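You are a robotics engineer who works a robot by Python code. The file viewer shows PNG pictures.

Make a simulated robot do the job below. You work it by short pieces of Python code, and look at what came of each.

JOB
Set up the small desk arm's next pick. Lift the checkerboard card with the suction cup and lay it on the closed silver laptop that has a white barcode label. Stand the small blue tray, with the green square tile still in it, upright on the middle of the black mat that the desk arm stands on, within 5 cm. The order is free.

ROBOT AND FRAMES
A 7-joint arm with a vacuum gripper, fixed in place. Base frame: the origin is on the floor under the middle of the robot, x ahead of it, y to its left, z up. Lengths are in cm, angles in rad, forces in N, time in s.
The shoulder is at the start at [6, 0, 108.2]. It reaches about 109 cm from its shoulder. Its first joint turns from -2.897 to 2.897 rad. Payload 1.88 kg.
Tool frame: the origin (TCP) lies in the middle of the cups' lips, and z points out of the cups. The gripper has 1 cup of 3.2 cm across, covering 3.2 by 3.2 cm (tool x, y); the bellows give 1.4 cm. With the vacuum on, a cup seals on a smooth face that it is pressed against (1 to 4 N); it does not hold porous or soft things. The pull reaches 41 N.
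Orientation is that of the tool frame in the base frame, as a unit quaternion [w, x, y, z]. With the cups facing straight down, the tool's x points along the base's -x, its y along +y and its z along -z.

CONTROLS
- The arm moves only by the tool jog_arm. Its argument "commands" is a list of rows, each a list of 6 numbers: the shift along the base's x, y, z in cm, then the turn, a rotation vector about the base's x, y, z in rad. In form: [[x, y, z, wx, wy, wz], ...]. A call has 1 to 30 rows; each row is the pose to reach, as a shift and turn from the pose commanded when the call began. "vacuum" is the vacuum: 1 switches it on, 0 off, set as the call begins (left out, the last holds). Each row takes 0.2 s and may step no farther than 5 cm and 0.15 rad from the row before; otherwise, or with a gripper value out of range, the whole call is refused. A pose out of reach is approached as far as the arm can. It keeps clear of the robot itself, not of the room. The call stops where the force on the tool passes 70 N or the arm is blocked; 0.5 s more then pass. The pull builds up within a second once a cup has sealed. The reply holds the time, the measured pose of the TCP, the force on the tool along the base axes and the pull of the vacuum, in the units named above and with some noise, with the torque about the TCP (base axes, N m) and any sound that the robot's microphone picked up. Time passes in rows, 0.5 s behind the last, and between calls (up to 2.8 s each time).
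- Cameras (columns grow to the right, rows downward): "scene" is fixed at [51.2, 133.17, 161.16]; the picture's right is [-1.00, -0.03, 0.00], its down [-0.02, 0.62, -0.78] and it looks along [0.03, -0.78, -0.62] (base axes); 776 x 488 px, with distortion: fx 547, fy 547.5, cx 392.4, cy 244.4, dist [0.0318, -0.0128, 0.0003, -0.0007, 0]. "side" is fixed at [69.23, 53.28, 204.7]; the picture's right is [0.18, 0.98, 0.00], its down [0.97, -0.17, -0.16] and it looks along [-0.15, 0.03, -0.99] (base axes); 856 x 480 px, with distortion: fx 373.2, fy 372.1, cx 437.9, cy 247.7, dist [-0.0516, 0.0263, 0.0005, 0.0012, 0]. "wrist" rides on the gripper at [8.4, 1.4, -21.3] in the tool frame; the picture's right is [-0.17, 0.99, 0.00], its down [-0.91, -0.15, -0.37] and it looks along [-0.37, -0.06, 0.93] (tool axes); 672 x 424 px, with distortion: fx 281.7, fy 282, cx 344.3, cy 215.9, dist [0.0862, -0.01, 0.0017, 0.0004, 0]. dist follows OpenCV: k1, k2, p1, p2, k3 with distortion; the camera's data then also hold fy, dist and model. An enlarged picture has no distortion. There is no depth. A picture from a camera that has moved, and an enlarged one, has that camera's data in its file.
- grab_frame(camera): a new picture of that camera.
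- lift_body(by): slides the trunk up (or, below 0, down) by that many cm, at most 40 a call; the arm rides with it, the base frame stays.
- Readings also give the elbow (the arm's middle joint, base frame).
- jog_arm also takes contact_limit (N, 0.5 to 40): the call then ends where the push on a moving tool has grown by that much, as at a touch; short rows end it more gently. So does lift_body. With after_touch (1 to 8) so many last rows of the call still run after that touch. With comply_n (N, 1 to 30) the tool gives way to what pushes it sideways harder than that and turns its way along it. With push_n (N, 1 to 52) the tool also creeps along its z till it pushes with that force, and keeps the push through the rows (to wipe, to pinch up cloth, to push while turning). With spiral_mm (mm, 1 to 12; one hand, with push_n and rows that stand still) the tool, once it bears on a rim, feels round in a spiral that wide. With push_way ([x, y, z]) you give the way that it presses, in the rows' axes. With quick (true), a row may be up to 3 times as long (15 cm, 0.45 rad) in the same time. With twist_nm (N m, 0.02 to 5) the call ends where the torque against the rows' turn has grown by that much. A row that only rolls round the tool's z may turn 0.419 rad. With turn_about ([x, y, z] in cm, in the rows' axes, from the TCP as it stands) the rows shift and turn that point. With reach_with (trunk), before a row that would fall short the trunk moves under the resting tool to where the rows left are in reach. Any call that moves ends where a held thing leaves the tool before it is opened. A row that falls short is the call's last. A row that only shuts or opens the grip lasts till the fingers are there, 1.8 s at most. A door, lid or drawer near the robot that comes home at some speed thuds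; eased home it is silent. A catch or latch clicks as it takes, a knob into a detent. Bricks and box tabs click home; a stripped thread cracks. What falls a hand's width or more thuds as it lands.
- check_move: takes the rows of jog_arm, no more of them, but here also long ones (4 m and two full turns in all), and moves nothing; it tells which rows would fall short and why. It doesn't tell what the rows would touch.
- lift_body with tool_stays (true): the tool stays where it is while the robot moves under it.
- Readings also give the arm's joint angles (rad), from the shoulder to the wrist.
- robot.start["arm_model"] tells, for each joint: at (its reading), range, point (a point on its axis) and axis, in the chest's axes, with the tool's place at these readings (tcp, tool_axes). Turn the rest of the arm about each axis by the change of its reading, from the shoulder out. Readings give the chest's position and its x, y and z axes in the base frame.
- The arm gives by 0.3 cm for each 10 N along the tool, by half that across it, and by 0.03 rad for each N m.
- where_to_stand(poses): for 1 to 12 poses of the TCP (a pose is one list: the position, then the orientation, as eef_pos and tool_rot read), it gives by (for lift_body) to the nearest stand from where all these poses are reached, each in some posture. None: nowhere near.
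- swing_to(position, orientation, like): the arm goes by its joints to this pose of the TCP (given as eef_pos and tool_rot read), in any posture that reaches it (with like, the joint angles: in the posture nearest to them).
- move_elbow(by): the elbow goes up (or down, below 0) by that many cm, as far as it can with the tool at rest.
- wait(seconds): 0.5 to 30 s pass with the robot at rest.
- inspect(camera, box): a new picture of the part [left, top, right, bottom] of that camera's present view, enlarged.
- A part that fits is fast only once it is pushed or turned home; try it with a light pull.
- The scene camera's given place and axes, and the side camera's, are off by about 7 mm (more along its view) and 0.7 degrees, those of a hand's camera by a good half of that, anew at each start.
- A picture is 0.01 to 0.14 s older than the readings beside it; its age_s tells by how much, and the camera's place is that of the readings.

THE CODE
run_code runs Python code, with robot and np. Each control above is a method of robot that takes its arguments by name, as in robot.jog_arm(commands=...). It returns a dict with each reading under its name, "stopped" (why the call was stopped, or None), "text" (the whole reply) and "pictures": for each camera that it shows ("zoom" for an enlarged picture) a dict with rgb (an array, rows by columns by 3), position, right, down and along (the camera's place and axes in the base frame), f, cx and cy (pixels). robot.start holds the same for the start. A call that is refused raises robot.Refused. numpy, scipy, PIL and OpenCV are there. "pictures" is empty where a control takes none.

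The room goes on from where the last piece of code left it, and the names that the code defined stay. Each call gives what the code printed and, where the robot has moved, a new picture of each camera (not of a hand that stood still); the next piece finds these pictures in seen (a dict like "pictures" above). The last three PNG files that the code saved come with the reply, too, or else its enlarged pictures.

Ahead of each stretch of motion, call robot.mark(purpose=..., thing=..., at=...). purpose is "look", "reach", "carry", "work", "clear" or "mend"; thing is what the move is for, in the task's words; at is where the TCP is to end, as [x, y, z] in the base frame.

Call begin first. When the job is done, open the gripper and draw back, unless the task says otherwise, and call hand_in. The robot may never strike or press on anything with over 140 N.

Request:
begin()

```text
The code runs in /workdir/runs/start0.
time: 0.0
eef_pos: [45.33, 18.47, 112.91]
tool_rot: [0.0, 0.0, 1.0, 0.0]
wrist_force: [0.1, -0.1, -0.2]
moment: [0.01, -0.01, 0.0]
pull: 0.0
joint angles: [-0.438, -0.07, 0.202, 1.634, -0.494, 1.646, -0.056]
elbow: [10.66, 2.22, 147.08]
trunk travel left (down, up): [-52.5, 6.5]
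chest position: [0.05, 0.03, 108.14]
chest axes: [[1.0, 0.0, -0.0002], [0.0, 1.0, -0.0006], [0.0002, 0.0006, 1.0]]
at 0 s; pictures: scene, wrist, side
```

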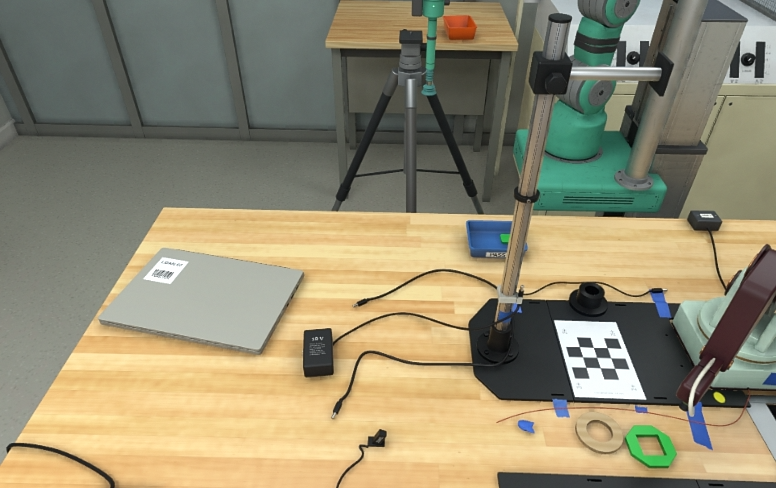

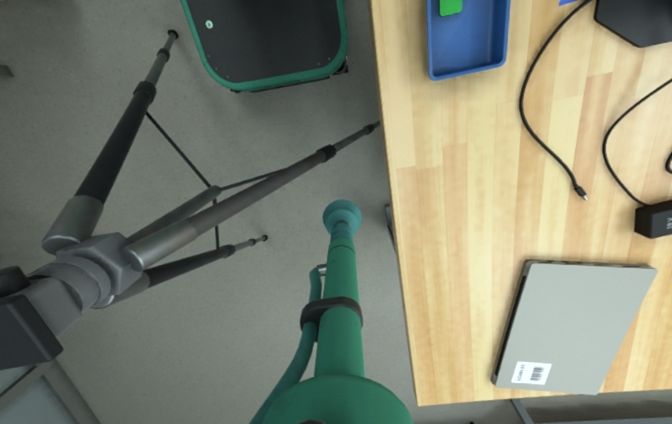

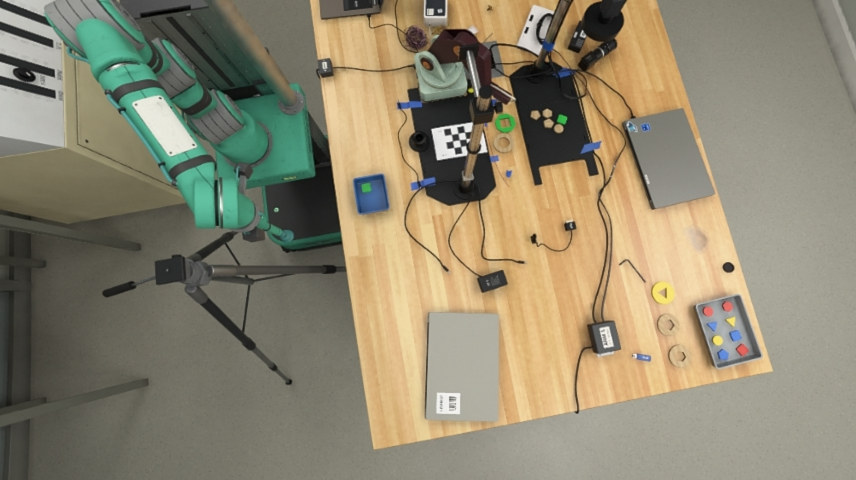

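```python
import cv2, json
from PIL import Image
s=robot.start
print(s.keys())
print(s['arm_model'])
for k,p in s['pictures'].items():
    print(k,{a:b for a,b in p.items() if a!='rgb'})
z1=robot.inspect(camera='side',box=[340,20,560,230])
z2=robot.inspect(camera='scene',box=[440,180,776,440])
z3=robot.inspect(camera='scene',box=[440,190,560,280])
for z in (z1,z2,z3):
    p=z['pictures']['zoom']; print(p['rgb'].shape,{a:b for a,b in p.items() if a!='rgb'})
```

```text
dict_keys(['stopped', 'text', 'time', 'eef_pos', 'tool_rot', 'wrist_force', 'moment', 'pull', 'joint angles', 'elbow', 'trunk travel left (down, up)', 'chest position', 'chest axes', 'pictures', 'arm_model'])
{'at': [-0.43825, -0.07016, 0.20193, 1.63328, -0.49393, 1.64637, -0.05568], 'range': [[-2.86234, 2.86234], [-1.46608, 2.05949], [-0.45379, 1.65806], [0.03491, 2.56563], [-2.86234, 2.86234], [-2.86234, 2.86234], [-3.00197, 3.00197]], 'point': [[5.99, -0.06, -17.24], [5.98, -0.07, 0.06], [4.72, -0.67, 19.84], [10.62, 2.09, 38.97], [22.19, 7.51, 40.49], [45.3, 18.34, 35.48], [45.3, 18.35, 28.48]], 'axis': [[0.0002, 0.0006, -1.0], [-0.4244, 0.9055, 0.0005], [-0.4244, 0.9055, 0.0005], [-0.4244, 0.9055, 0.0005], [0.8885, 0.4165, -0.1926], [0.0491, 0.8653, -0.4988], [0.0003, 0.0016, -1.0]], 'slides': [False, False, False, False, False, False, False], 'tcp': [45.31, 18.39, 4.88], 'tool_axes': [[-1.0, 0.0009, -0.0003], [0.0009, 1.0, 0.0016], [0.0003, 0.0016, -1.0]]}
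scene {'position': array([ 51.2 , 133.17, 161.16]), 'right': array([-0.9995, -0.0324,  0.    ]), 'down': array([-0.0201,  0.621 , -0.7835]), 'along': array([ 0.0254, -0.7831, -0.6214]), 'f': 547.0, 'cx': 392.4, 'cy': 244.4, 'fy': 547.5, 'dist': array([ 0.0318, -0.0128,  0.0003, -0.0007,  0.    ]), 'model': 'radial', 'age_s': 0.095}
wrist {'position': array([ 36.86,  19.91, 134.16]), 'right': array([ 1.651e-01,  9.862e-01, -4.000e-04]), 'down': array([ 0.9145, -0.153 ,  0.3746]), 'along': array([ 0.3694, -0.0622, -0.9271]), 'f': 281.7, 'cx': 344.3, 'cy': 215.9, 'fy': 282.0, 'dist': array([ 0.0862, -0.01  ,  0.0017,  0.0004,  0.    ]), 'model': 'radial', 'age_s': 0.109}
side {'position': array([ 69.23,  53.28, 204.7 ]), 'right': array([0.1765, 0.9843, 0.    ]), 'down': array([ 0.9723, -0.1743, -0.1555]), 'along': array([-0.1531,  0.0274, -0.9878]), 'f': 373.2, 'cx': 437.9, 'cy': 247.7, 'fy': 372.1, 'dist': array([-0.0516,  0.0263,  0.0005,  0.0012,  0.    ]), 'model': 'radial', 'age_s': 0.097}
(479, 856, 3) {'position': array([ 69.23,  53.28, 204.7 ]), 'right': array([0.1765, 0.9843, 0.    ]), 'down': array([ 0.9723, -0.1743, -0.1555]), 'along': array([-0.1531,  0.0274, -0.9878]), 'f': 830.5, 'cx': 401.0, 'cy': 518.5, 'age_s': 0.097}
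(487, 776, 3) {'position': array([ 51.2 , 133.17, 161.16]), 'right': array([-0.9995, -0.0324,  0.    ]), 'down': array([-0.0201,  0.621 , -0.7835]), 'along': array([ 0.0254, -0.7831, -0.6214]), 'f': 1029.7, 'cx': 44.4, 'cy': 121.0, 'age_s': 0.095}
(487, 776, 3) {'position': array([ 51.2 , 133.17, 161.16]), 'right': array([-0.9995, -0.0324,  0.    ]), 'down': array([-0.0201,  0.621 , -0.7835]), 'along': array([ 0.0254, -0.7831, -0.6214]), 'f': 2965.0, 'cx': -194.3, 'cy': 294.5, 'age_s': 0.095}
at 0 s; pictures: 002_zoom.png, 003_zoom.png, 004_zoom.png
```

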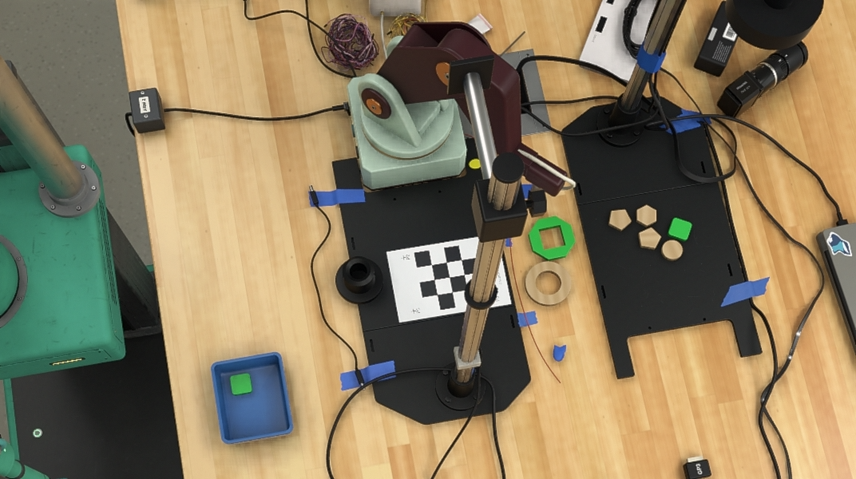

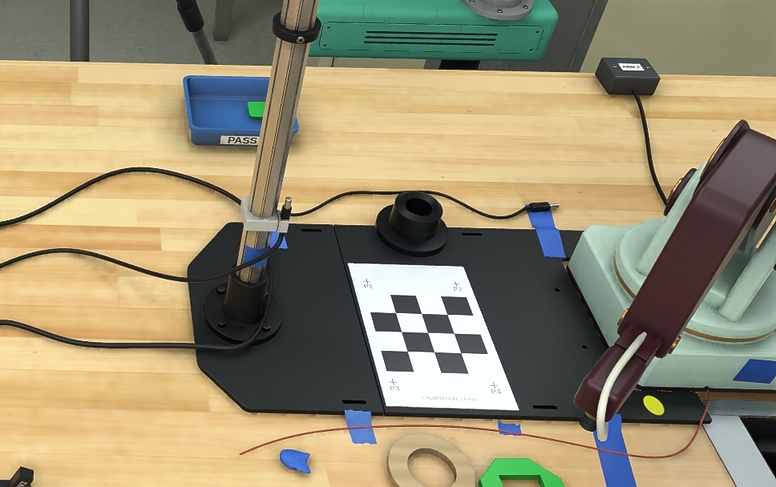

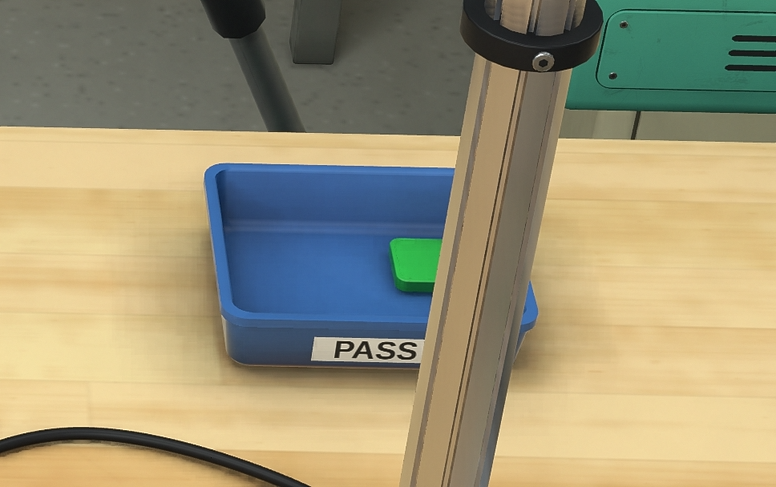

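```python
def ray(p,uv):
    uv=np.array(uv,float)
    f=p['f'];fy=p.get('fy',f)
    if 'dist' in p and p['dist'] is not None:
        K=np.array([[f,0,p['cx']],[0,fy,p['cy']],[0,0,1]])
        x,y=cv2.undistortPoints(uv.reshape(1,1,2),K,np.array(p['dist'],float)).ravel()
    else:
        x=(uv[0]-p['cx'])/f;y=(uv[1]-p['cy'])/fy
    d=np.array(p['right'])*x+np.array(p['down'])*y+np.array(p['along'])
    return np.array(p['position'],float),d/np.linalg.norm(d)
def onz(p,uv,z):
    o,d=ray(p,uv);return o+d*(z-o[2])/d[2]
def tri(*obs):
    A=np.zeros((3,3));b=np.zeros(3);R=[]
    for p,uv in obs:
        o,d=ray(p,uv);M=np.eye(3)-np.outer(d,d);A+=M;b+=M@o;R.append((o,M))
    X=np.linalg.solve(A,b)
    return X.round(2),[round(float(np.linalg.norm(M@(X-o))),2) for o,M in R]
def proj(p,X):
    X=np.atleast_2d(np.array(X,float))-p['position']
    c=np.stack([X@p['right'],X@p['down'],X@p['along']],1)
    f=p['f'];fy=p.get('fy',f)
    K=np.array([[f,0,p['cx']],[0,fy,p['cy']],[0,0,1]])
    d=np.array(p['dist'],float) if 'dist' in p else np.zeros(5)
    return cv2.projectPoints(c,np.zeros(3),np.zeros(3),K,d)[0].reshape(-1,2)
def zoom(cam,box):
    return robot.inspect(camera=cam,box=box)['pictures']['zoom']
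P0=s['pictures']
Z1,Z2,Z3=[z['pictures']['zoom'] for z in (z1,z2,z3)]
Z4=zoom('side',[400,90,520,210])
Z5=zoom('scene',[480,0,720,150])
Z6=zoom('side',[330,160,420,225])
```

```text
at 0 s; pictures: 005_zoom.png, 006_zoom.png, 007_zoom.png
```

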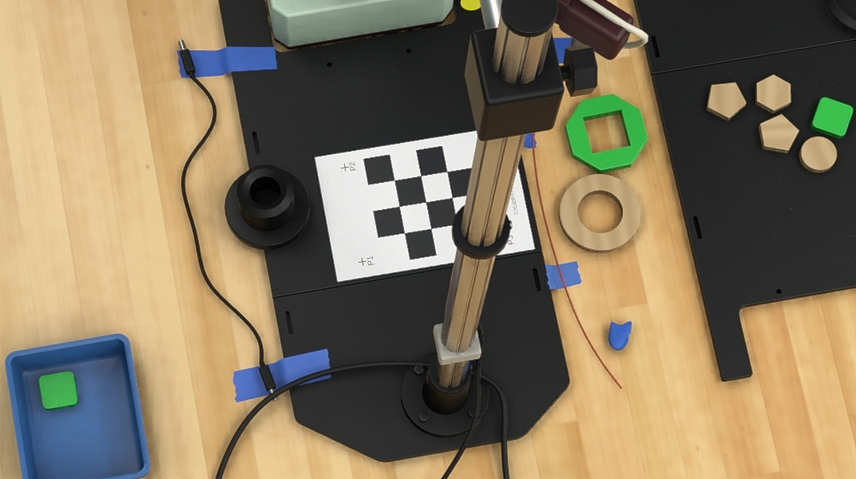

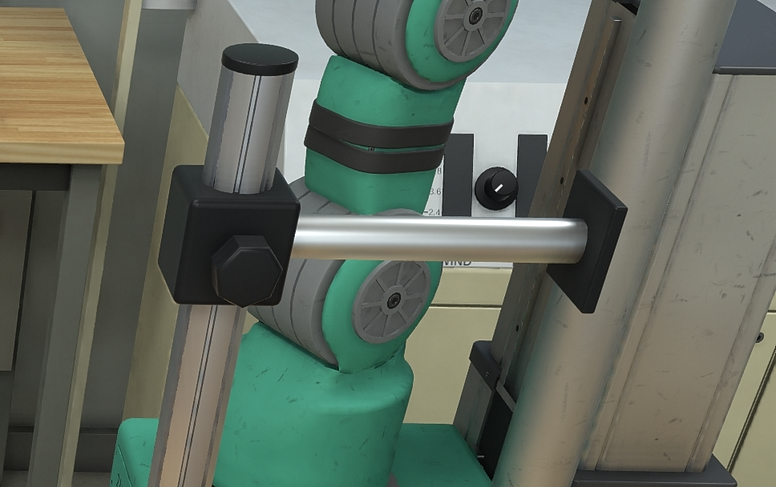

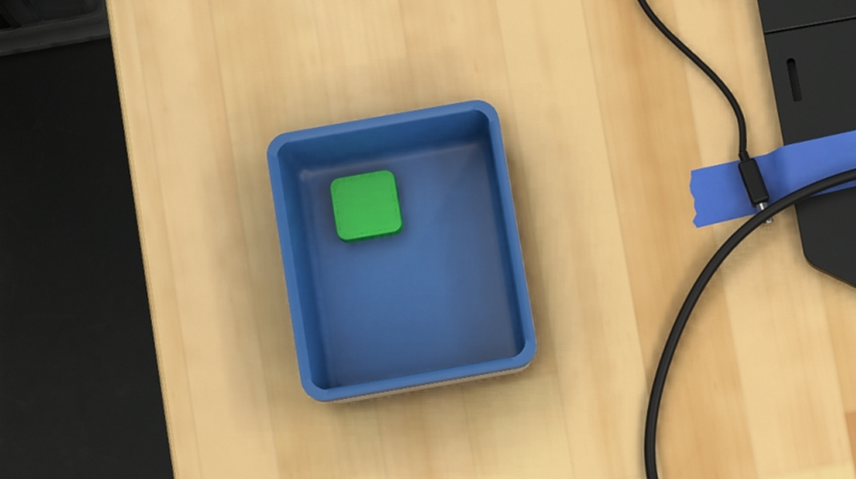

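```python
print('card P1 corner',tri((Z2,(348,263)),(Z4,(337,281))))
print('card P2 corner',tri((Z2,(464,266)),(Z4,(315,157))))
print('card P3 corner',tri((Z2,(386,406)),(Z4,(535,250))))
print('P1+',tri((Z2,(367,281)),(Z4,(362,262))))
print('P2+',tri((Z2,(457,284)),(Z4,(345,167))))
print('post top',tri((Z5,(260,55)),(Z1,(508,165))))
print('boom end',tri((Z5,(585,241)),(Z1,(472,77))))
print('tray rim +x-y',tri((Z3,(210,167)),(Z6,(308,396)),(P0['wrist'],(430,79))))
print('tray rim +x+y',tri((Z3,(224,316)),(Z6,(533,360)),(P0['wrist'],(506,64))))
print('tile',tri((Z3,(391,240)),(Z6,(339,238))))
print('laptop',tri((P0['scene'],(163,248)),(P0['side'],(425,420)),(P0['wrist'],(493,386))))
print('laptop',tri((P0['scene'],(304,271)),(P0['side'],(429,312)),(P0['wrist'],(527,261))))
print('laptop',tri((P0['scene'],(260,351)),(P0['side'],(499,313)),(P0['wrist'],(657,268))))
print('laptop',tri((P0['scene'],(99,320)),(P0['side'],(498,421)),(P0['wrist'],(597,394))))
print('table corner',tri((P0['scene'],(164,208)),(P0['side'],(373,449)),(P0['wrist'],(417,405))))
print('cup',tri((P0['scene'],(429,95)),(P0['side'],(289,238)),(P0['wrist'],(342,214))))
Z7=zoom('side',[400,300,530,435])
Z8=zoom('scene',[90,230,320,370])
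Z9=zoom('side',[390,20,520,130])
```

```text
card P1 corner (array([22.85, 61.46, 87.5 ]), [0.82, 0.82])
card P2 corner (array([11.59, 61.52, 87.54]), [0.79, 0.79])
card P3 corner (array([23.04, 78.34, 87.57]), [0.74, 0.74])
P1+ (array([21.53, 63.82, 87.5 ]), [0.78, 0.78])
P2+ (array([12.91, 63.88, 87.48]), [0.8, 0.8])
post top (array([ 33.79,  68.38, 143.16]), [0.78, 0.78])
boom end (array([ 20.89,  68.43, 136.74]), [0.68, 0.68])
tray rim +x-y (array([36.58, 32.83, 88.63]), [1.05, 0.89, 0.54])
tray rim +x+y (array([36.76, 42.9 , 88.77]), [1.09, 0.83, 0.52])
tile (array([29.52, 35.66, 87.58]), [0.86, 0.86])
laptop (array([102.48,  43.2 ,  86.93]), [0.88, 0.5, 0.51])
laptop (array([71.06, 49.61, 86.74]), [1.12, 0.83, 0.75])
laptop (array([75.3 , 71.07, 87.07]), [1.03, 0.84, 0.67])
laptop (array([106.48,  64.65,  87.21]), [0.74, 0.47, 0.5])
table corner (array([108.69,  26.11,  85.35]), [1.01, 0.64, 0.49])
cup (array([ 46.04,  18.51, 111.89]), [0.87, 0.55, 0.54])
at 0 s; pictures: 008_zoom.png, 009_zoom.png, 010_zoom.png
```

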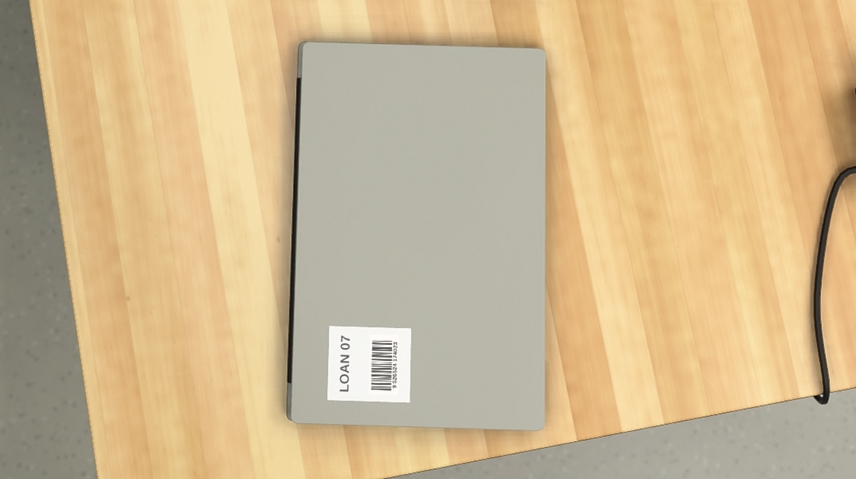

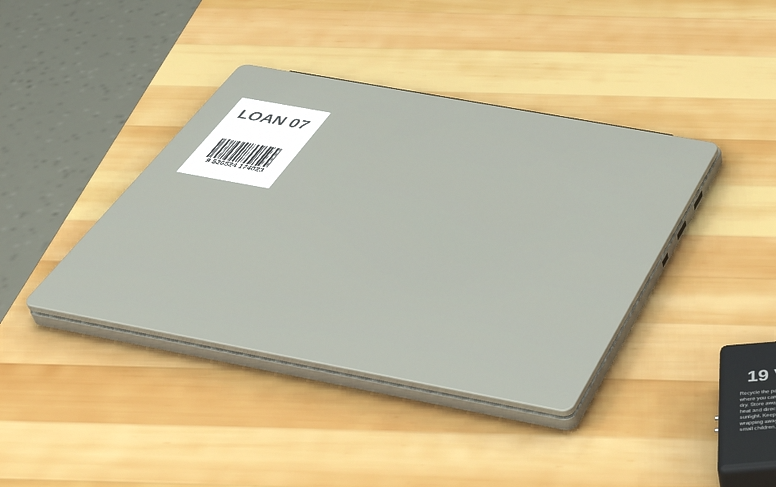

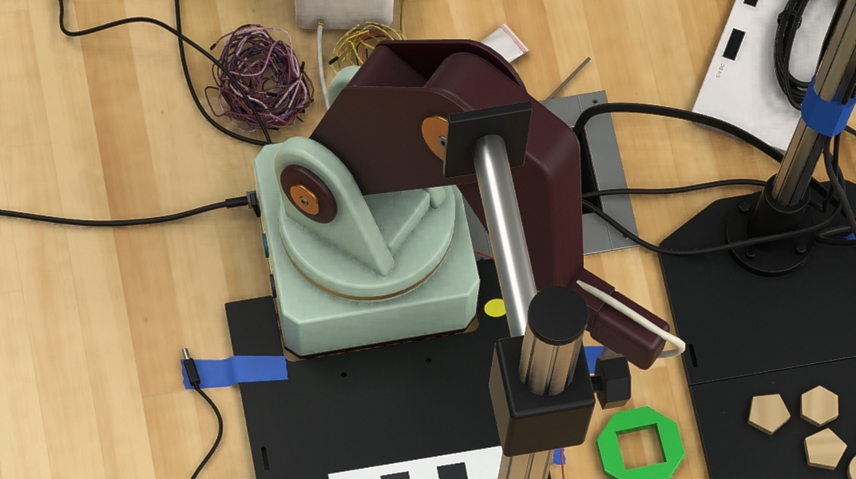

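```python
Z10=zoom('side',[160,150,320,270])
Z11=zoom('scene',[370,0,500,110])
Z12=zoom('side',[20,0,340,270])
```

```text
at 0 s; pictures: 011_zoom.png, 012_zoom.png, 013_zoom.png
```

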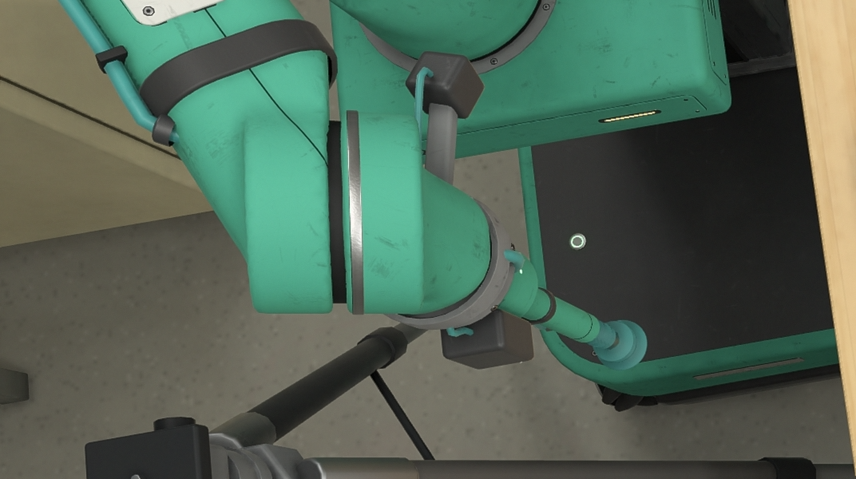

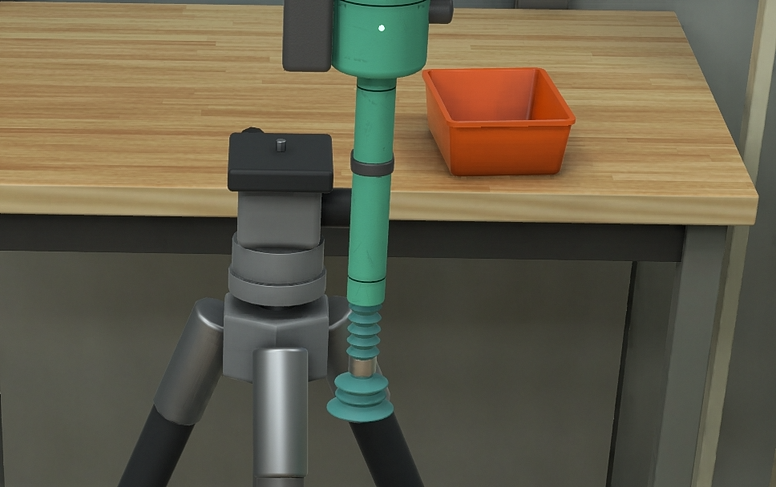

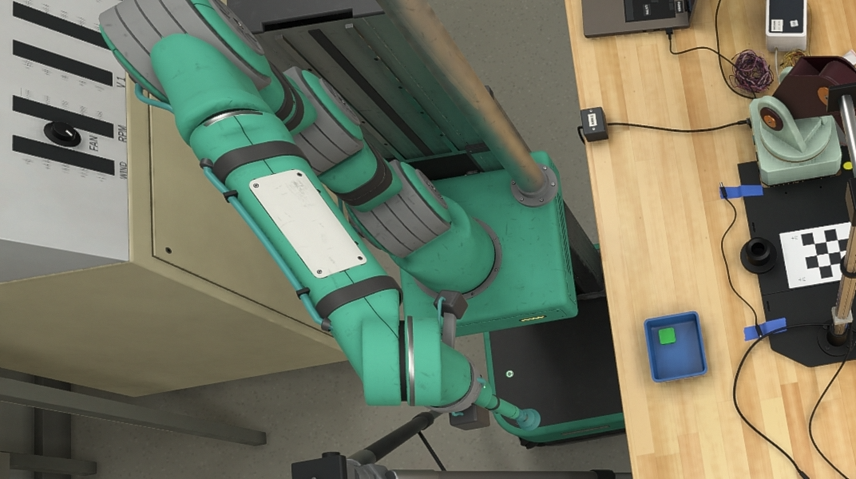

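```python
def ortho(p,z,x0,x1,y0,y1,res=0.1):
    xs=np.arange(x0,x1,res);ys=np.arange(y0,y1,res)
    X,Y=np.meshgrid(xs,ys,indexing='ij')  # rows x, cols y
    W=np.stack([X.ravel(),Y.ravel(),np.full(X.size,z)],1)-p['position']
    c=np.stack([W@p['right'],W@p['down'],W@p['along']],1)
    x=c[:,0]/c[:,2];y=c[:,1]/c[:,2]
    bad=(c[:,2]<=0)|(x*x+y*y>2.5)
    if 'dist' in p:
        k1,k2,p1,p2,k3=p['dist'];r2=x*x+y*y;k=1+k1*r2+k2*r2*r2
        x,y=x*k+2*p1*x*y+p2*(r2+2*x*x),y*k+p1*(r2+2*y*y)+2*p2*x*y
    u=x*p['f']+p['cx'];v=y*p.get('fy',p['f'])+p['cy'];u[bad]=-9
    u=u.reshape(X.shape).astype('f4');v=v.reshape(X.shape).astype('f4')
    im=cv2.remap(np.ascontiguousarray(p['rgb']),u,v,cv2.INTER_LINEAR)
    h,w=p['rgb'].shape[:2]
    return im,(u>1)&(u<w-2)&(v>1)&(v<h-2)
def mosaic(ps,*a,**k):
    out=None
    for p in ps:
        im,m=ortho(p,*a,**k)
        if out is None: out=im.copy();M=m.copy()
        else: out[m]=im[m];M|=m
    return out,M
SC=[zoom('scene',b) for b in ([0,190,280,370],[250,190,530,370],[496,190,776,370],[0,308,280,488],[250,308,530,488],[496,308,776,488])]
SD=[zoom('side',b) for b in ([310,50,560,190],[320,180,570,320],[340,310,590,455])]
WR=[zoom('wrist',b) for b in ([360,0,672,200],[360,110,672,310],[360,224,672,424])]
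ext=(-10,112,24,96)
a,ma=mosaic(SC,85.5,*ext);b,mb=mosaic(SD,85.5,*ext);c,mc=mosaic(WR,85.5,*ext)
Image.fromarray(np.hstack([a,b,c])).save('ortho.png')
```

```text
at 0 s; pictures: none, as the robot has not moved
```

View /workdir/runs/start0/ortho.png

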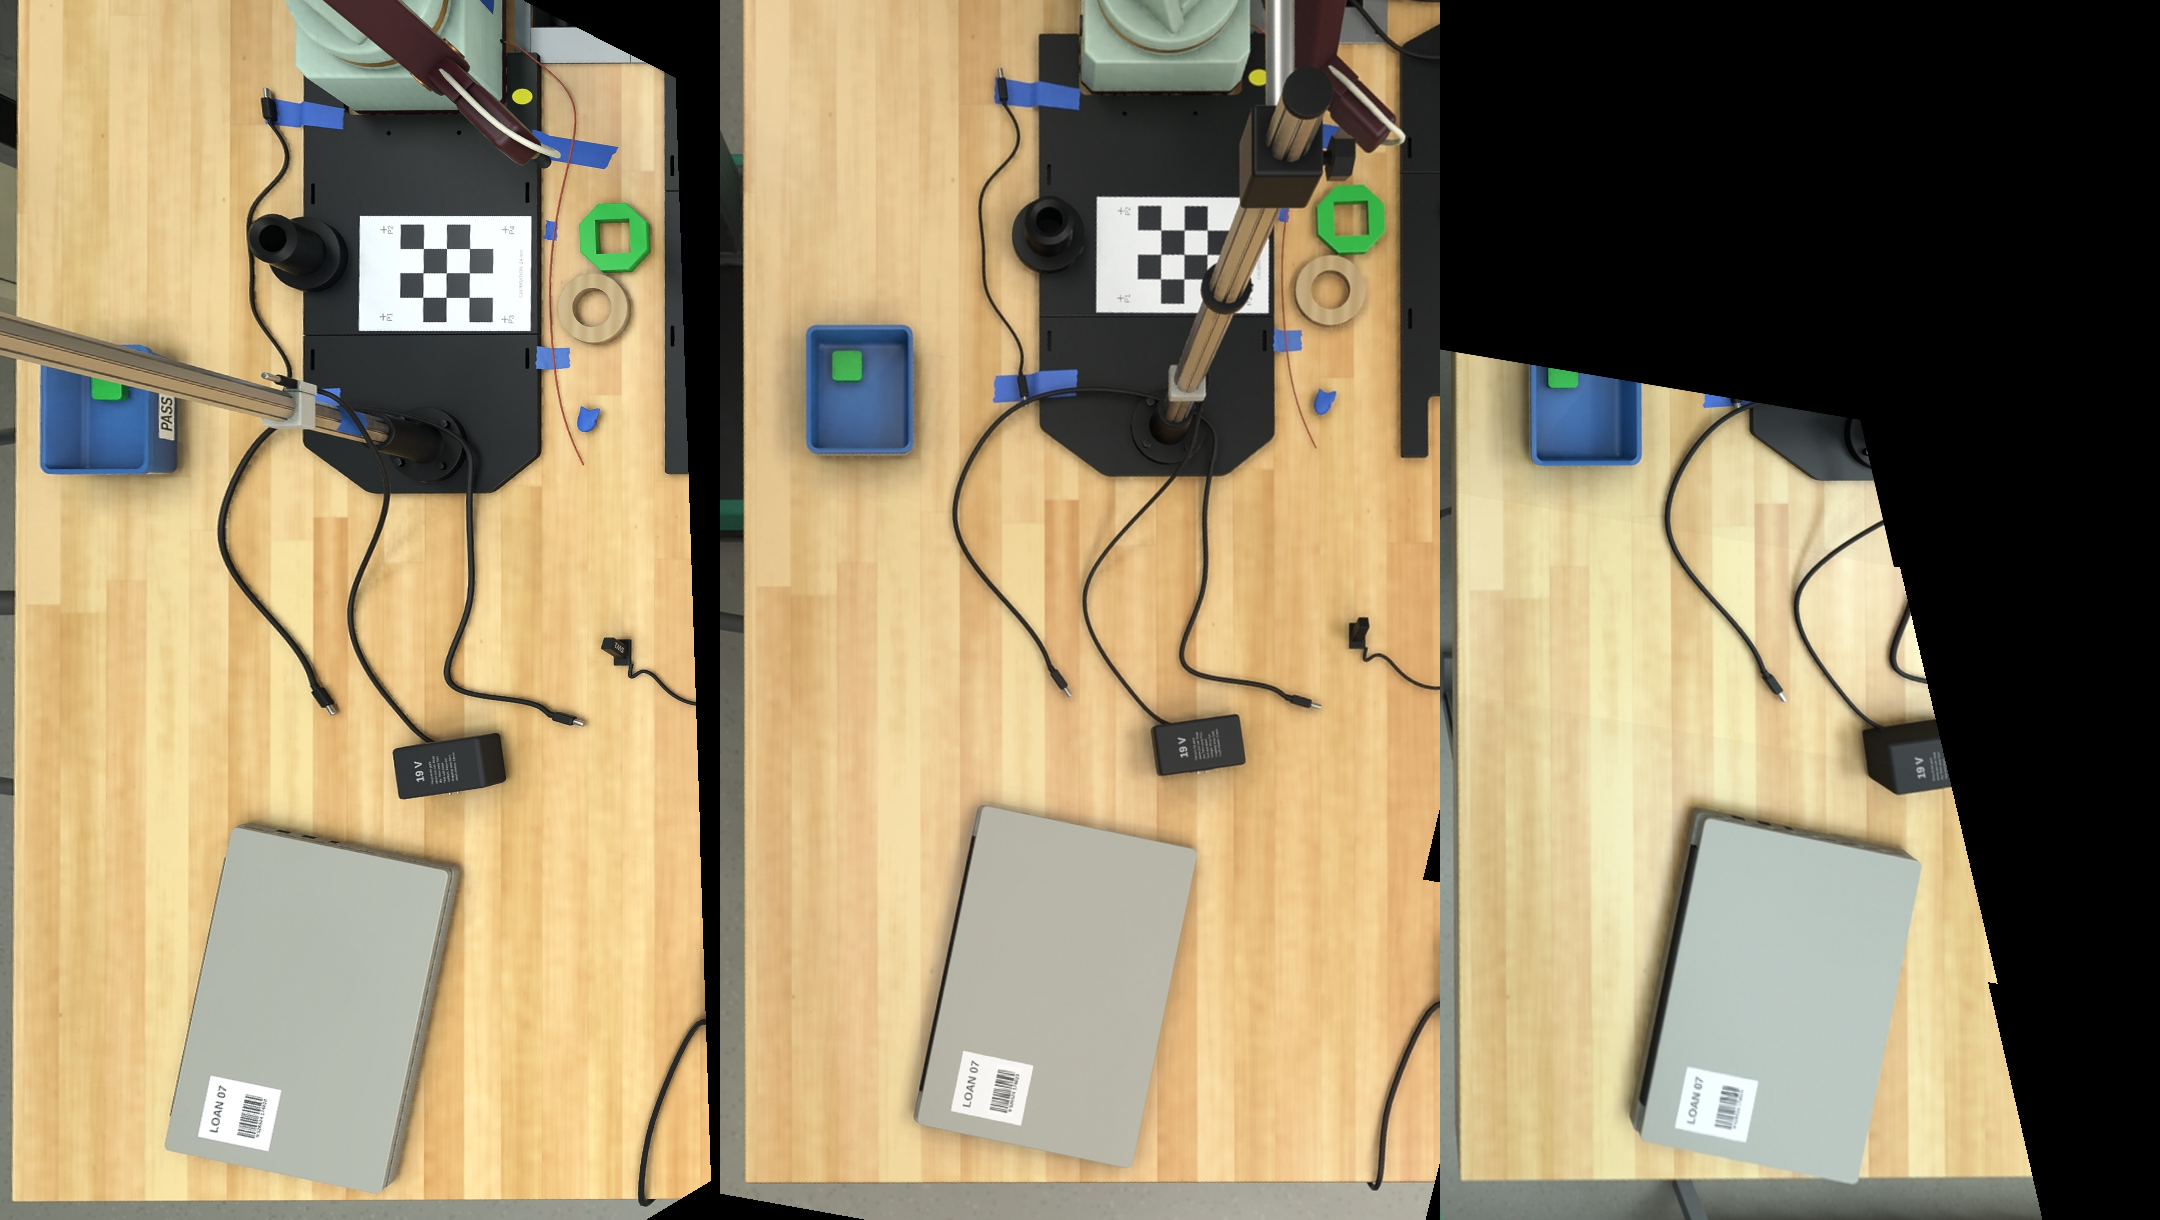

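```python
from scipy.optimize import least_squares
from scipy.spatial.transform import Rotation as Rot
def oray(cam,uv):
    off={'scene':0,'side':720,'wrist':1440}[cam]
    X=np.array([-10+.1*uv[1],24+.1*(uv[0]-off),85.5]);p=P0[cam]
    return (cam,p,tuple(proj(p,X)[0]))
def O(sc=None,sd=None,wr=None):
    return [oray(c,u) for c,u in (('scene',sc),('side',sd),('wrist',wr)) if u]
PTS=[('T',O((13,1200),(745,1182),(1461,1179))),('T',O((313,517),(1045,500),(1755,503))),('T',O((347,517),(1079,500),(1788,504))),
('T',O((60,604),(793,586),(1503,590))),('T',O((106,580),(838,562),(1548,566))),
('M',O((360,216),(1097,197))),('M',O((360,331),(1097,312))),('M',O((531,331),(1268,313))),('M',O((522,96.5),(1258,77))),('M',O((388,133),(1124.5,113.5))),('M',O((459,133),(1195.5,113.5))),('M',O((373,492),(1108,475),(1817,480))),
('L',O((212,1076),(964,1051),(1688,1067))),('L',O((281,1090),(1033,1065),(1758,1080))),('L',O((268,1150),(1021,1125),(1745,1142))),('L',O((199,1136),(951,1111),(1675,1128))),
(None,[('scene',Z5,(260,55)),('side',Z9,(558,312))]),
(np.array(s['eef_pos']),[('scene',Z11,(360,407)),('side',Z10,(623,344)),('wrist',P0['wrist'],(342,218))])]
CAMS=['scene','side','wrist']
def corr(cam,p,c=None):
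    c=CAL[cam] if c is None else c
    B=np.stack([p['right'],p['down'],p['along']],1)
    B2=B@Rot.from_rotvec(c[3:]).as_matrix()
    q=dict(p);q['position']=p['position']+B@c[:3];q['right'],q['down'],q['along']=B2.T
    return q
def fit():
    global CAL,HZ
    X0=[tri(*[(p,u) for _,p,u in ob])[0] if len(ob)>1 else k for k,ob in PTS]
    def res(v):
        C={c:v[6*i:6*i+6] for i,c in enumerate(CAMS)};H=dict(zip('TML',v[18:21]));r=[]
        for c in CAMS:
            k=.6 if c=='wrist' else 1
            r+=list(C[c][:3]/(k*np.array([.4,.4,.7])))+list(C[c][3:]/(k*.008))
        for i,(k,ob) in enumerate(PTS):
            X=v[21+3*i:24+3*i]
            for c,p,u in ob:
                o,d=ray(corr(c,p,C[c]),u);r+=list(np.cross(X-o,d)/.1)
            if isinstance(k,str): r.append((X[2]-H[k])/.05)
            elif k is not None: r+=list((X-k)/.1)
        return np.array(r)
    v=least_squares(res,np.r_[np.zeros(18),85.5,86,87,np.ravel(X0)])
    CAL={c:v.x[6*i:6*i+6] for i,c in enumerate(CAMS)};HZ=v.x[18:21]
    cov=np.linalg.inv(v.jac.T@v.jac)
    print('cost',v.cost,{c:x.round(4) for c,x in CAL.items()},HZ,np.sqrt(np.diag(cov))[18:24].round(2))
    return v.x[21:].reshape(-1,3)
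print(fit().round(2))
Zw=zoom('wrist',[290,180,400,260])
```

```text
cost 9.547207059003009 {'scene': array([ 5.637e-01, -1.400e-03, -1.715e-01,  2.000e-04,  8.400e-03,
       -3.000e-04]), 'side': array([-0.0969,  0.1654,  0.4473, -0.0008, -0.0055,  0.001 ]), 'wrist': array([ 1.421e-01, -1.308e-01, -6.283e-01, -7.000e-04, -5.000e-04,
        5.700e-03])} [85.97272398 86.2430381  87.78093433] [0.21 0.22 0.23 0.33 0.25 0.21]
[[107.9   25.94  85.97]
 [ 40.25  55.75  85.98]
 [ 40.3   59.11  85.97]
 [ 48.78  30.59  85.97]
 [ 46.41  35.1   85.97]
 [ 10.38  60.8   86.25]
 [ 21.8   60.79  86.25]
 [ 21.92  77.73  86.25]
 [ -1.48  76.8   86.23]
 [  2.11  63.55  86.25]
 [  2.14  70.58  86.24]
 [ 37.89  61.92  86.23]
 [ 94.58  47.77  87.78]
 [ 95.93  54.52  87.78]
 [101.79  53.26  87.79]
 [100.42  46.48  87.78]
 [ 33.21  68.01 142.84]
 [ 45.39  18.45 112.89]]
at 0 s; pictures: 026_zoom.png
```

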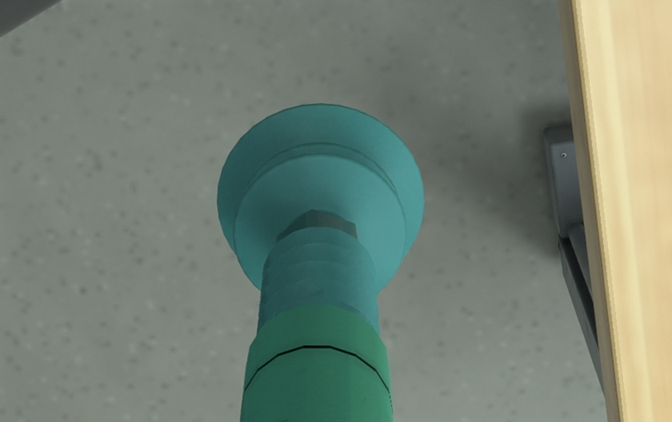

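```python
sc=lambda p:corr('scene',p); sd=lambda p:corr('side',p); wr=lambda p:corr('wrist',p)
def oz(cam,uv,z):
    c,p,u=oray(cam,uv);return onz(corr(c,p),u,z).round(2)
print('mat', oz('side',(1039,34),86.25),oz('scene',(541,53),86.25),oz('side',(1108,475),86.25),oz('side',(1222,475),86.25),oz('side',(1274,436),86.25),oz('side',(1040,425),86.25))
print('laptop',[oz('side',u,87.8) for u in [(982,805),(1197,848),(1131,1168),(917,1123)]])
print('tray rim',tri((sc(Z3),(207,165)),(sd(Z6),(307,398)),(wr(P0['wrist']),(430,79))))
print('tray rim',tri((sc(Z3),(222,318)),(sd(Z6),(533,360)),(wr(P0['wrist']),(506,64))))
for u in [(272,139),(493,104),(533,360),(307,398)]: print('rim',onz(sd(Z6),u,89.3).round(2))
for u in [(300,172),(480,143),(510,345),(330,385)]: print('floor',onz(sd(Z6),u,86.3).round(2))
for u in [(331,179),(395,169),(402,229),(338,239)]: print('tile',onz(sd(Z6),u,86.9).round(2))
print('tile',tri((sc(Z3),(389,239)),(sd(Z6),(338,239))))
print('boom end',tri((sc(Z5),(580,241)),(sd(Z9),(489,146))))
print('plate top -y',tri((sc(Z5),(582,170)),(sd(Z9),(448,116))))
print('plate top +y',tri((sc(Z5),(622,208)),(sd(Z9),(532,103))))
print('plate bot +y',tri((sc(Z5),(587,313)),(sd(Z9),(524,165))))
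print('clamp',tri((sc(Z5),(174,167)),(sd(Z4),(485,102))),tri((sc(Z5),(187,200)),(sd(Z4),(561,93))))
print('ring on post',tri((sc(Z2),(297,22)),(sd(Z4),(481,228))))
print('grey clip',tri((sc(Z2),(265,210)),(sd(Z4),(458,338))))
print('lens top',tri((sc(Z2),(418,204)),(sd(Z4),(265,191))))
print('desk arm tip',tri((sc(Z2),(602,425)),(sd(Z9),(682,348))))
print('desk arm tube start',tri((sc(Z2),(643,334)),(sd(Z9),(578,283))))
print('desk arm top',tri((sc(Z2),(743,122)),(sd(Z9),(455,58))))
print('desk arm base corner',tri((sc(Z2),(590,228)),(sd(Z9),(290,322))))
print('tripod top',tri((sc(Z11),(281,142)),(sd(P0['side']),(168,271))))
print('gripper box',tri((sc(Z11),(286,69)),(sd(Z10),(533,360))))
for u in [(380,76),(333,60),(427,60),(367,303),(362,378),(283,60)]:
    o,d=ray(sc(Z11),u);print(u,(o+d*(18.47-o[1])/d[1]-s['eef_pos']).round(1))
print('wrist body',[ (onz(sd(Z10),u,143.5)-[45.33,18.47,143.5]).round(1) for u in [(255,310),(420,312),(420,115),(250,125)]])
print('forearm',[ (onz(sd(Z12),u,148)).round(1) for u in [(213,175),(305,145),(315,315),(400,285)]])
print('elbow',[ (onz(sd(Z12),u,148)).round(1) for u in [(100,20),(135,90),(270,70),(220,0)]])
```

```text
mat [-5.78 55.1  86.25] [-5.79 78.78 86.25] [37.88 61.92 86.25] [37.9  73.19 86.25] [34.06 78.33 86.25] [32.92 55.2  86.25]
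laptop [array([70.52, 49.5 , 87.8 ]), array([74.72, 70.49, 87.8 ]), array([105.96,  64.05,  87.8 ]), array([101.59,  43.14,  87.8 ])]
tray rim (array([36.09, 32.7 , 88.84]), [0.04, 0.08, 0.1])
tray rim (array([36.27, 42.83, 88.93]), [0.14, 0.2, 0.17])
rim [24.36 32.88 89.3 ]
rim [24.51 42.75 89.3 ]
rim [36.34 42.66 89.3 ]
rim [36.27 32.71 89.3 ]
floor [24.96 33.38 86.3 ]
floor [25.06 41.61 86.3 ]
floor [34.62 41.48 86.3 ]
floor [35.   33.28 86.3 ]
tile [25.76 34.81 86.9 ]
tile [25.81 37.71 86.9 ]
tile [28.64 37.6  86.9 ]
tile [28.58 34.71 86.9 ]
tile (array([28.52, 34.67, 86.65]), [0.02, 0.02])
boom end (array([ 20.27,  68.05, 136.36]), [0.07, 0.07])
plate top -y (array([ 19.97,  66.01, 138.34]), [0.04, 0.04])
plate top +y (array([ 20.  ,  69.98, 138.35]), [0.01, 0.01])
plate bot +y (array([ 20.13,  69.98, 134.38]), [0.1, 0.1])
clamp (array([ 35.07,  66.03, 138.24]), [0.05, 0.05]) (array([ 35.29,  69.72, 138.32]), [0.02, 0.02])
ring on post (array([ 33.25,  67.9 , 119.34]), [0.04, 0.04])
grey clip (array([ 33.1 ,  67.91, 100.06]), [0.17, 0.17])
lens top (array([14.53, 56.01, 90.26]), [0.04, 0.04])
desk arm tip (array([10.99, 87.32, 97.67]), [0.05, 0.05])
desk arm tube start (array([ 5.75, 80.34, 99.62]), [0.02, 0.02])
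desk arm top (array([ -1.03,  71.69, 114.16]), [0.89, 0.89])
desk arm base corner (array([-0.67, 59.84, 90.97]), [0.34, 0.34])
tripod top (array([ 49.52, -10.24, 116.55]), [0.18, 0.18])
gripper box (array([ 49.58,  19.82, 129.1 ]), [0.1, 0.1])
(380, 76) [-0.1  0.  15.6]
(333, 60) [ 2.   0.  16.3]
(427, 60) [-2.2  0.  16.3]
(367, 303) [-0.   0.   5.2]
(362, 378) [0.  0.  1.5]
(283, 60) [ 4.3  0.  16.2]
wrist body [array([ 3.8, -3.8,  0. ]), array([5.2, 3.2, 0. ]), array([-3.6,  4. ,  0. ]), array([-4.5, -3.4,  0. ])]
forearm [array([ 25.7,   4.8, 148. ]), array([ 24.1,  13.6, 148. ]), array([ 41.4,  13.5, 148. ]), array([ 39.9,  21.4, 148. ])]
elbow [array([  6.8,  -5.7, 148. ]), array([ 15.2,  -2.4, 148. ]), array([ 15.5,  10.7, 148. ]), array([  6.7,   6.2, 148. ])]
at 0 s; pictures: none, as the robot has not moved
```

```python
R0=Rot.from_quat([0,1,0,0])
def quat(R): q=R.as_quat();return [float(q[3]),*map(float,q[:3])]
def ori(yaw,tilt=0,bear=0):
    b=np.radians(bear)
    return Rot.from_rotvec(np.radians(tilt)*np.array([np.sin(b),-np.cos(b),0]))*Rot.from_rotvec([0,0,np.radians(yaw)])*R0
print(ori(40,16,37).apply([0,0,1]))
cur=np.array(s['eef_pos'])
for pos,t in [((88,57,88),0),((75,52.5,88.5),0),((75,52.5,88.5),14),((75,52.5,88.5),17),((75,52.5,88.5),20),((75,52.5,88.5),24),((75,52.5,88.5),28)]:
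    R=ori(40,t,37.3)
    r=robot.check_move(commands=[[*(np.array(pos)-cur),*(R*R0.inv()).as_rotvec()]])
    print(pos,t,r['text'])
    print('   ',robot.where_to_stand(poses=[[*pos,*quat(R)]])['text'])
Za=zoom('side',[300,0,400,50]);Zb=zoom('side',[600,100,740,215])
```

```text
[ 0.22013378  0.1658827  -0.9612617 ]
(88, 57, 88) 0 would fall short: row 1 (row 1: the arm is stretched; short by 26.5 cm and 0.297 rad; no clear posture reaches the last pose from here; with reach_with the robot looks for a place from which the rows are in reach)
    by: None
(75, 52.5, 88.5) 0 would fall short: row 1 (row 1: the arm is stretched; short by 11.4 cm and 0.157 rad; no clear posture reaches the last pose from here; it does with the tool turned by [0.332, -0.401, 0.0] rad about the base axes; with reach_with the robot looks for a place from which the rows are in reach)
    by: None
(75, 52.5, 88.5) 14 would fall short: row 1 (row 1: the arm is stretched; short by 2.2 cm and 0.035 rad; no clear posture reaches the last pose from here; it does with the tool turned by [0.175, -0.209, 0.0] rad about the base axes; with reach_with the robot looks for a place from which the rows are in reach)
    by: None
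(75, 52.5, 88.5) 17 every row is in reach
    by: None
(75, 52.5, 88.5) 20 every row is in reach
    by: None
(75, 52.5, 88.5) 24 every row is in reach
    by: None
(75, 52.5, 88.5) 28 every row is in reach
    by: 0.0
at 0 s; pictures: scene, wrist, side, 041_zoom.png, 042_zoom.png
```

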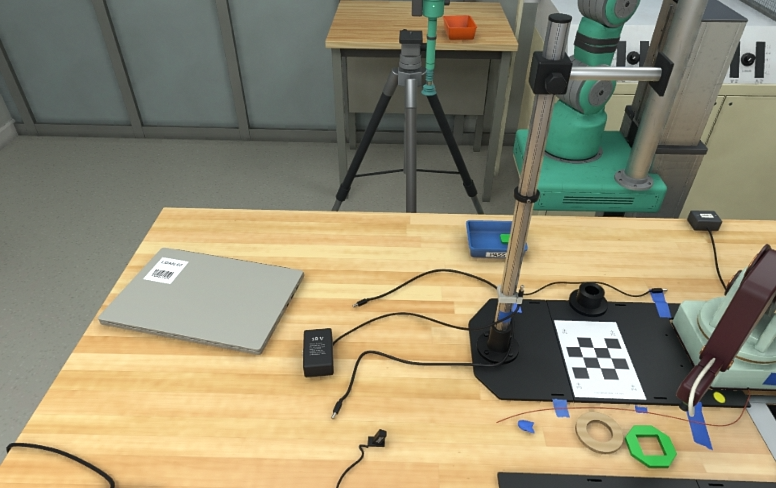

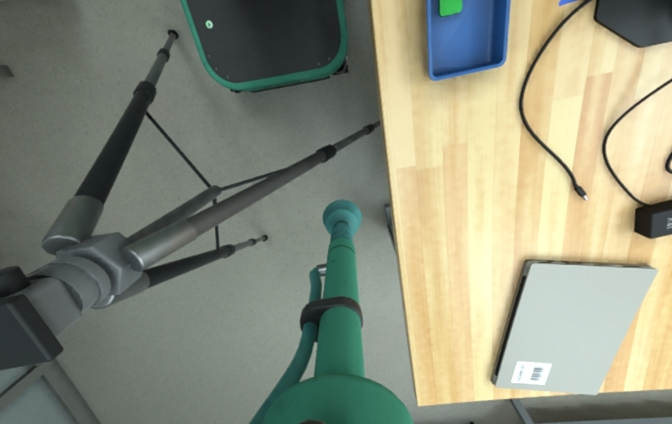

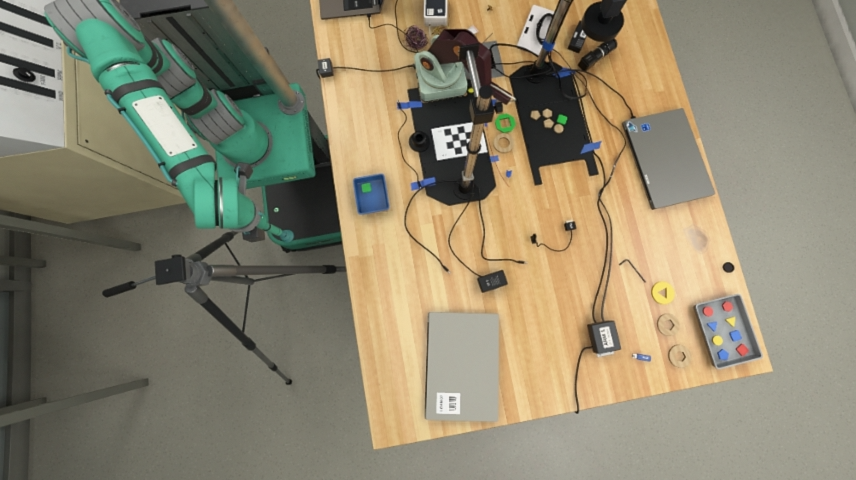

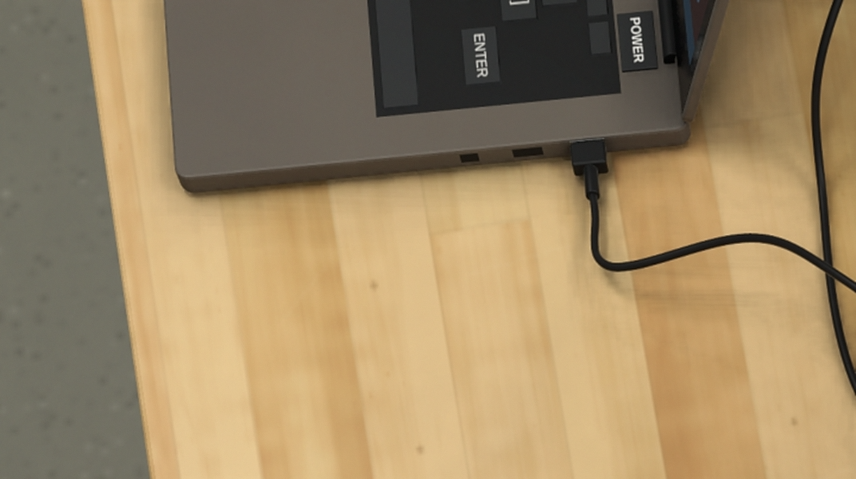

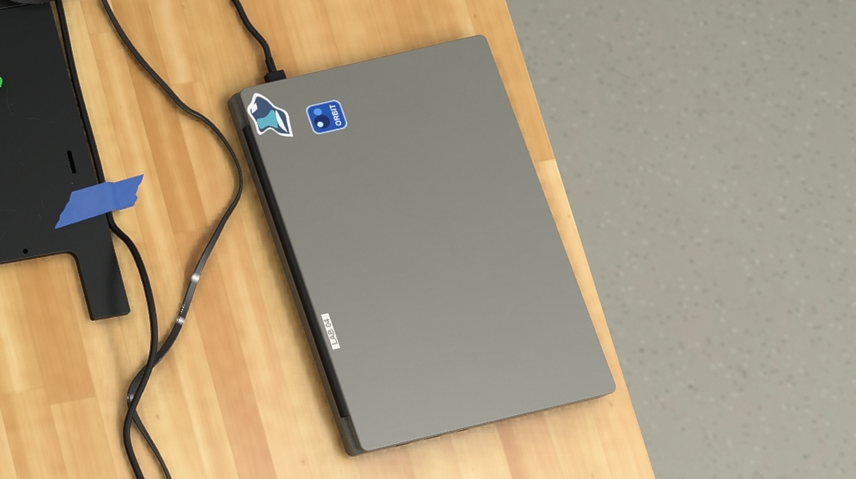

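```python
AM=s['arm_model'];PT=np.array(AM['point']);AX=np.array(AM['axis']);AX/=np.linalg.norm(AX,axis=1)[:,None];Q0=np.array(AM['at']);RG=np.array(AM['range'])
CH=np.array(s['chest position'])
def fk(q):
    R=np.eye(3);t=np.zeros(3);pts=[];axs=[]
    for i in range(7):
        pts.append(R@PT[i]+t+CH);axs.append(R@AX[i])
        Ri=Rot.from_rotvec(AX[i]*(q[i]-Q0[i])).as_matrix()
        t=R@(PT[i]-Ri@PT[i])+t;R=R@Ri
    return R@np.array(AM['tcp'])+t+CH,Rot.from_matrix(R@np.array(AM['tool_axes']).T),np.array(pts),np.array(axs)
def ik(p,R,q0,j3=None):
    def r(q):
        a,b,_,_=fk(q)
        return np.r_[a-p,30*(b*R.inv()).as_rotvec(),.3*(q-q0),0 if j3 is None else 3*(q[2]-j3)]
    return least_squares(r,np.clip(q0,RG[:,0]+1e-3,RG[:,1]-1e-3),bounds=RG.T).x
def seg(a,b,n=25): return np.linspace(a,b,n)
OBS={'post':(seg([33.2,68,86],[33.2,68,143],60),2.0),'boom':(seg([33.2,68,136.4],[20,68,136.4]),2.8),
'desk1':(seg([-6,69,112],[5,80,99]),4.5),'desk2':(seg([5,80,99],[10,86,96]),2.5),'desk3':(seg([-8,62,100],[-6,69,112]),6),'deskbase':(seg([-2,60,89],[-2,74,89]),3),
'lens':(seg([14.5,56,86],[14.5,56,88.6]),2.6),'tripod':(seg([49.5,-10,80],[49.5,-10,115]),5)}
def body(q):
    p,R,pts,axs=fk(q);T=lambda v:p+R.apply(v)
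    return {'stem':(seg(T([0,0,-1]),T([0,0,-16])),1.7),'grip':(seg(T([-1.5,0,-18]),T([-1.5,0,-25])),4.5),'cam':(seg(T([8.4,1.4,-22]),T([0,0,-22])),2.8),
    'wrist':(seg(pts[5],pts[5],2),6.3),'fore':(seg(pts[5],pts[5]-38*axs[4]),5.0),'upper':(np.vstack([seg(pts[1],pts[2]),seg(pts[2],pts[3])]),8)}
from scipy.spatial.distance import cdist
def clear(path,q,j3=None):
    best={}
    for p,R in path:
        q=ik(p,R,q,j3)
        for bn,(B,rb) in body(q).items():
            for on,(Oo,ro) in OBS.items():
                d=cdist(B,Oo).min()-rb-ro
                if d<best.get(on,(99,))[0]: best[on]=(round(d,1),bn,p.round(0).tolist())
    return q.round(2),{k:v for k,v in best.items() if v[0]<15}
from scipy.interpolate import PchipInterpolator
def mkpath(ws,step=3.6,ramp=3,n=None):
    # smooth path through waypoints (pos,Rot), eased at both ends
    Pp=np.array([w[0] for w in ws],float);Ra=ws[0][1]
    V=np.array([(w[1]*Ra.inv()).as_rotvec() for w in ws])
    L=np.r_[0,np.cumsum(np.maximum(np.linalg.norm(np.diff(Pp,axis=0),axis=1),33*np.linalg.norm(np.diff(V,axis=0),axis=1)))]
    f=PchipInterpolator(L,np.hstack([Pp,V]))
    n=n or int(np.ceil(L[-1]/step))+ramp
    w=np.minimum(1,np.minimum(np.arange(1,n+1),np.arange(n,0,-1))/(ramp+1))
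    return [(x[:3],Rot.from_rotvec(x[3:])*Ra) for x in f(np.cumsum(w)/w.sum()*L[-1])]
CP=np.array(s['eef_pos']);CR=R0;last=s
def rows(path): return [[*map(float,p-CP),*map(float,(R*CR.inv()).as_rotvec())] for p,R in path]
def rq(r): w,x,y,z=r['tool_rot'];return Rot.from_quat([x,y,z,w])
def go(path,**k):
    global CP,CR,last,CH
    last=robot.jog_arm(commands=rows(path),**k);print(last['text']);CH=np.array(last['chest position'])
    if last['stopped']: CP=np.array(last['eef_pos']);CR=rq(last)
    else: CP,CR=np.array(path[-1][0]),path[-1][1]
    return last
YAW=60
p1=mkpath([(CP,CR),((28,40,101),ori(32)),((15.5,57,93.8),ori(55)),((12.9,63.3,91),ori(YAW))])
print(len(p1))
for j3 in (None,-0.2,0.6): print(clear(p1+[(np.array([12.9,63.3,86]),ori(YAW))],Q0,j3))
print(robot.check_move(commands=rows(p1+[(np.array([12.9,63.3,85.5]),ori(YAW)),(np.array([15,50,96]),ori(YAW)),(np.array([45,38,100]),ori(54,8,37)),(np.array([75,52.5,94]),ori(48.5,18,37.3)),(np.array([75,52.5,88.3]),ori(48.5,18,37.3))]))['text'])
```

```text
20
(array([-1.46,  0.59,  0.33,  1.21, -0.33,  1.19,  0.09]), {'post': (np.float64(12.4), 'wrist', [14.0, 61.0, 92.0]), 'boom': (np.float64(7.5), 'wrist', [15.0, 59.0, 93.0]), 'desk1': (np.float64(8.0), 'grip', [13.0, 63.0, 86.0]), 'desk2': (np.float64(11.4), 'grip', [13.0, 63.0, 86.0]), 'desk3': (np.float64(8.0), 'wrist', [13.0, 63.0, 86.0]), 'deskbase': (np.float64(10.2), 'stem', [13.0, 63.0, 86.0]), 'lens': (np.float64(1.8), 'stem', [15.0, 59.0, 93.0])})
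(array([-1.46,  0.84, -0.2 ,  1.52, -0.31,  1.14,  0.11]), {'post': (np.float64(12.4), 'wrist', [14.0, 61.0, 92.0]), 'boom': (np.float64(7.5), 'wrist', [15.0, 59.0, 93.0]), 'desk1': (np.float64(8.0), 'grip', [13.0, 63.0, 86.0]), 'desk2': (np.float64(11.4), 'grip', [13.0, 63.0, 86.0]), 'desk3': (np.float64(8.0), 'wrist', [13.0, 63.0, 86.0]), 'deskbase': (np.float64(10.2), 'stem', [13.0, 63.0, 86.0]), 'lens': (np.float64(1.8), 'stem', [15.0, 59.0, 93.0])})
(array([-1.46,  0.48,  0.6 ,  1.  , -0.35,  1.25,  0.07]), {'post': (np.float64(12.4), 'wrist', [14.0, 61.0, 92.0]), 'boom': (np.float64(7.5), 'wrist', [15.0, 59.0, 93.0]), 'desk1': (np.float64(8.0), 'grip', [13.0, 63.0, 86.0]), 'desk2': (np.float64(11.4), 'grip', [13.0, 63.0, 86.0]), 'desk3': (np.float64(8.0), 'wrist', [13.0, 63.0, 86.0]), 'deskbase': (np.float64(10.2), 'stem', [13.0, 63.0, 86.0]), 'lens': (np.float64(1.8), 'stem', [15.0, 59.0, 93.0])})
every row is in reach
at 0 s; pictures: scene, wrist, side
```

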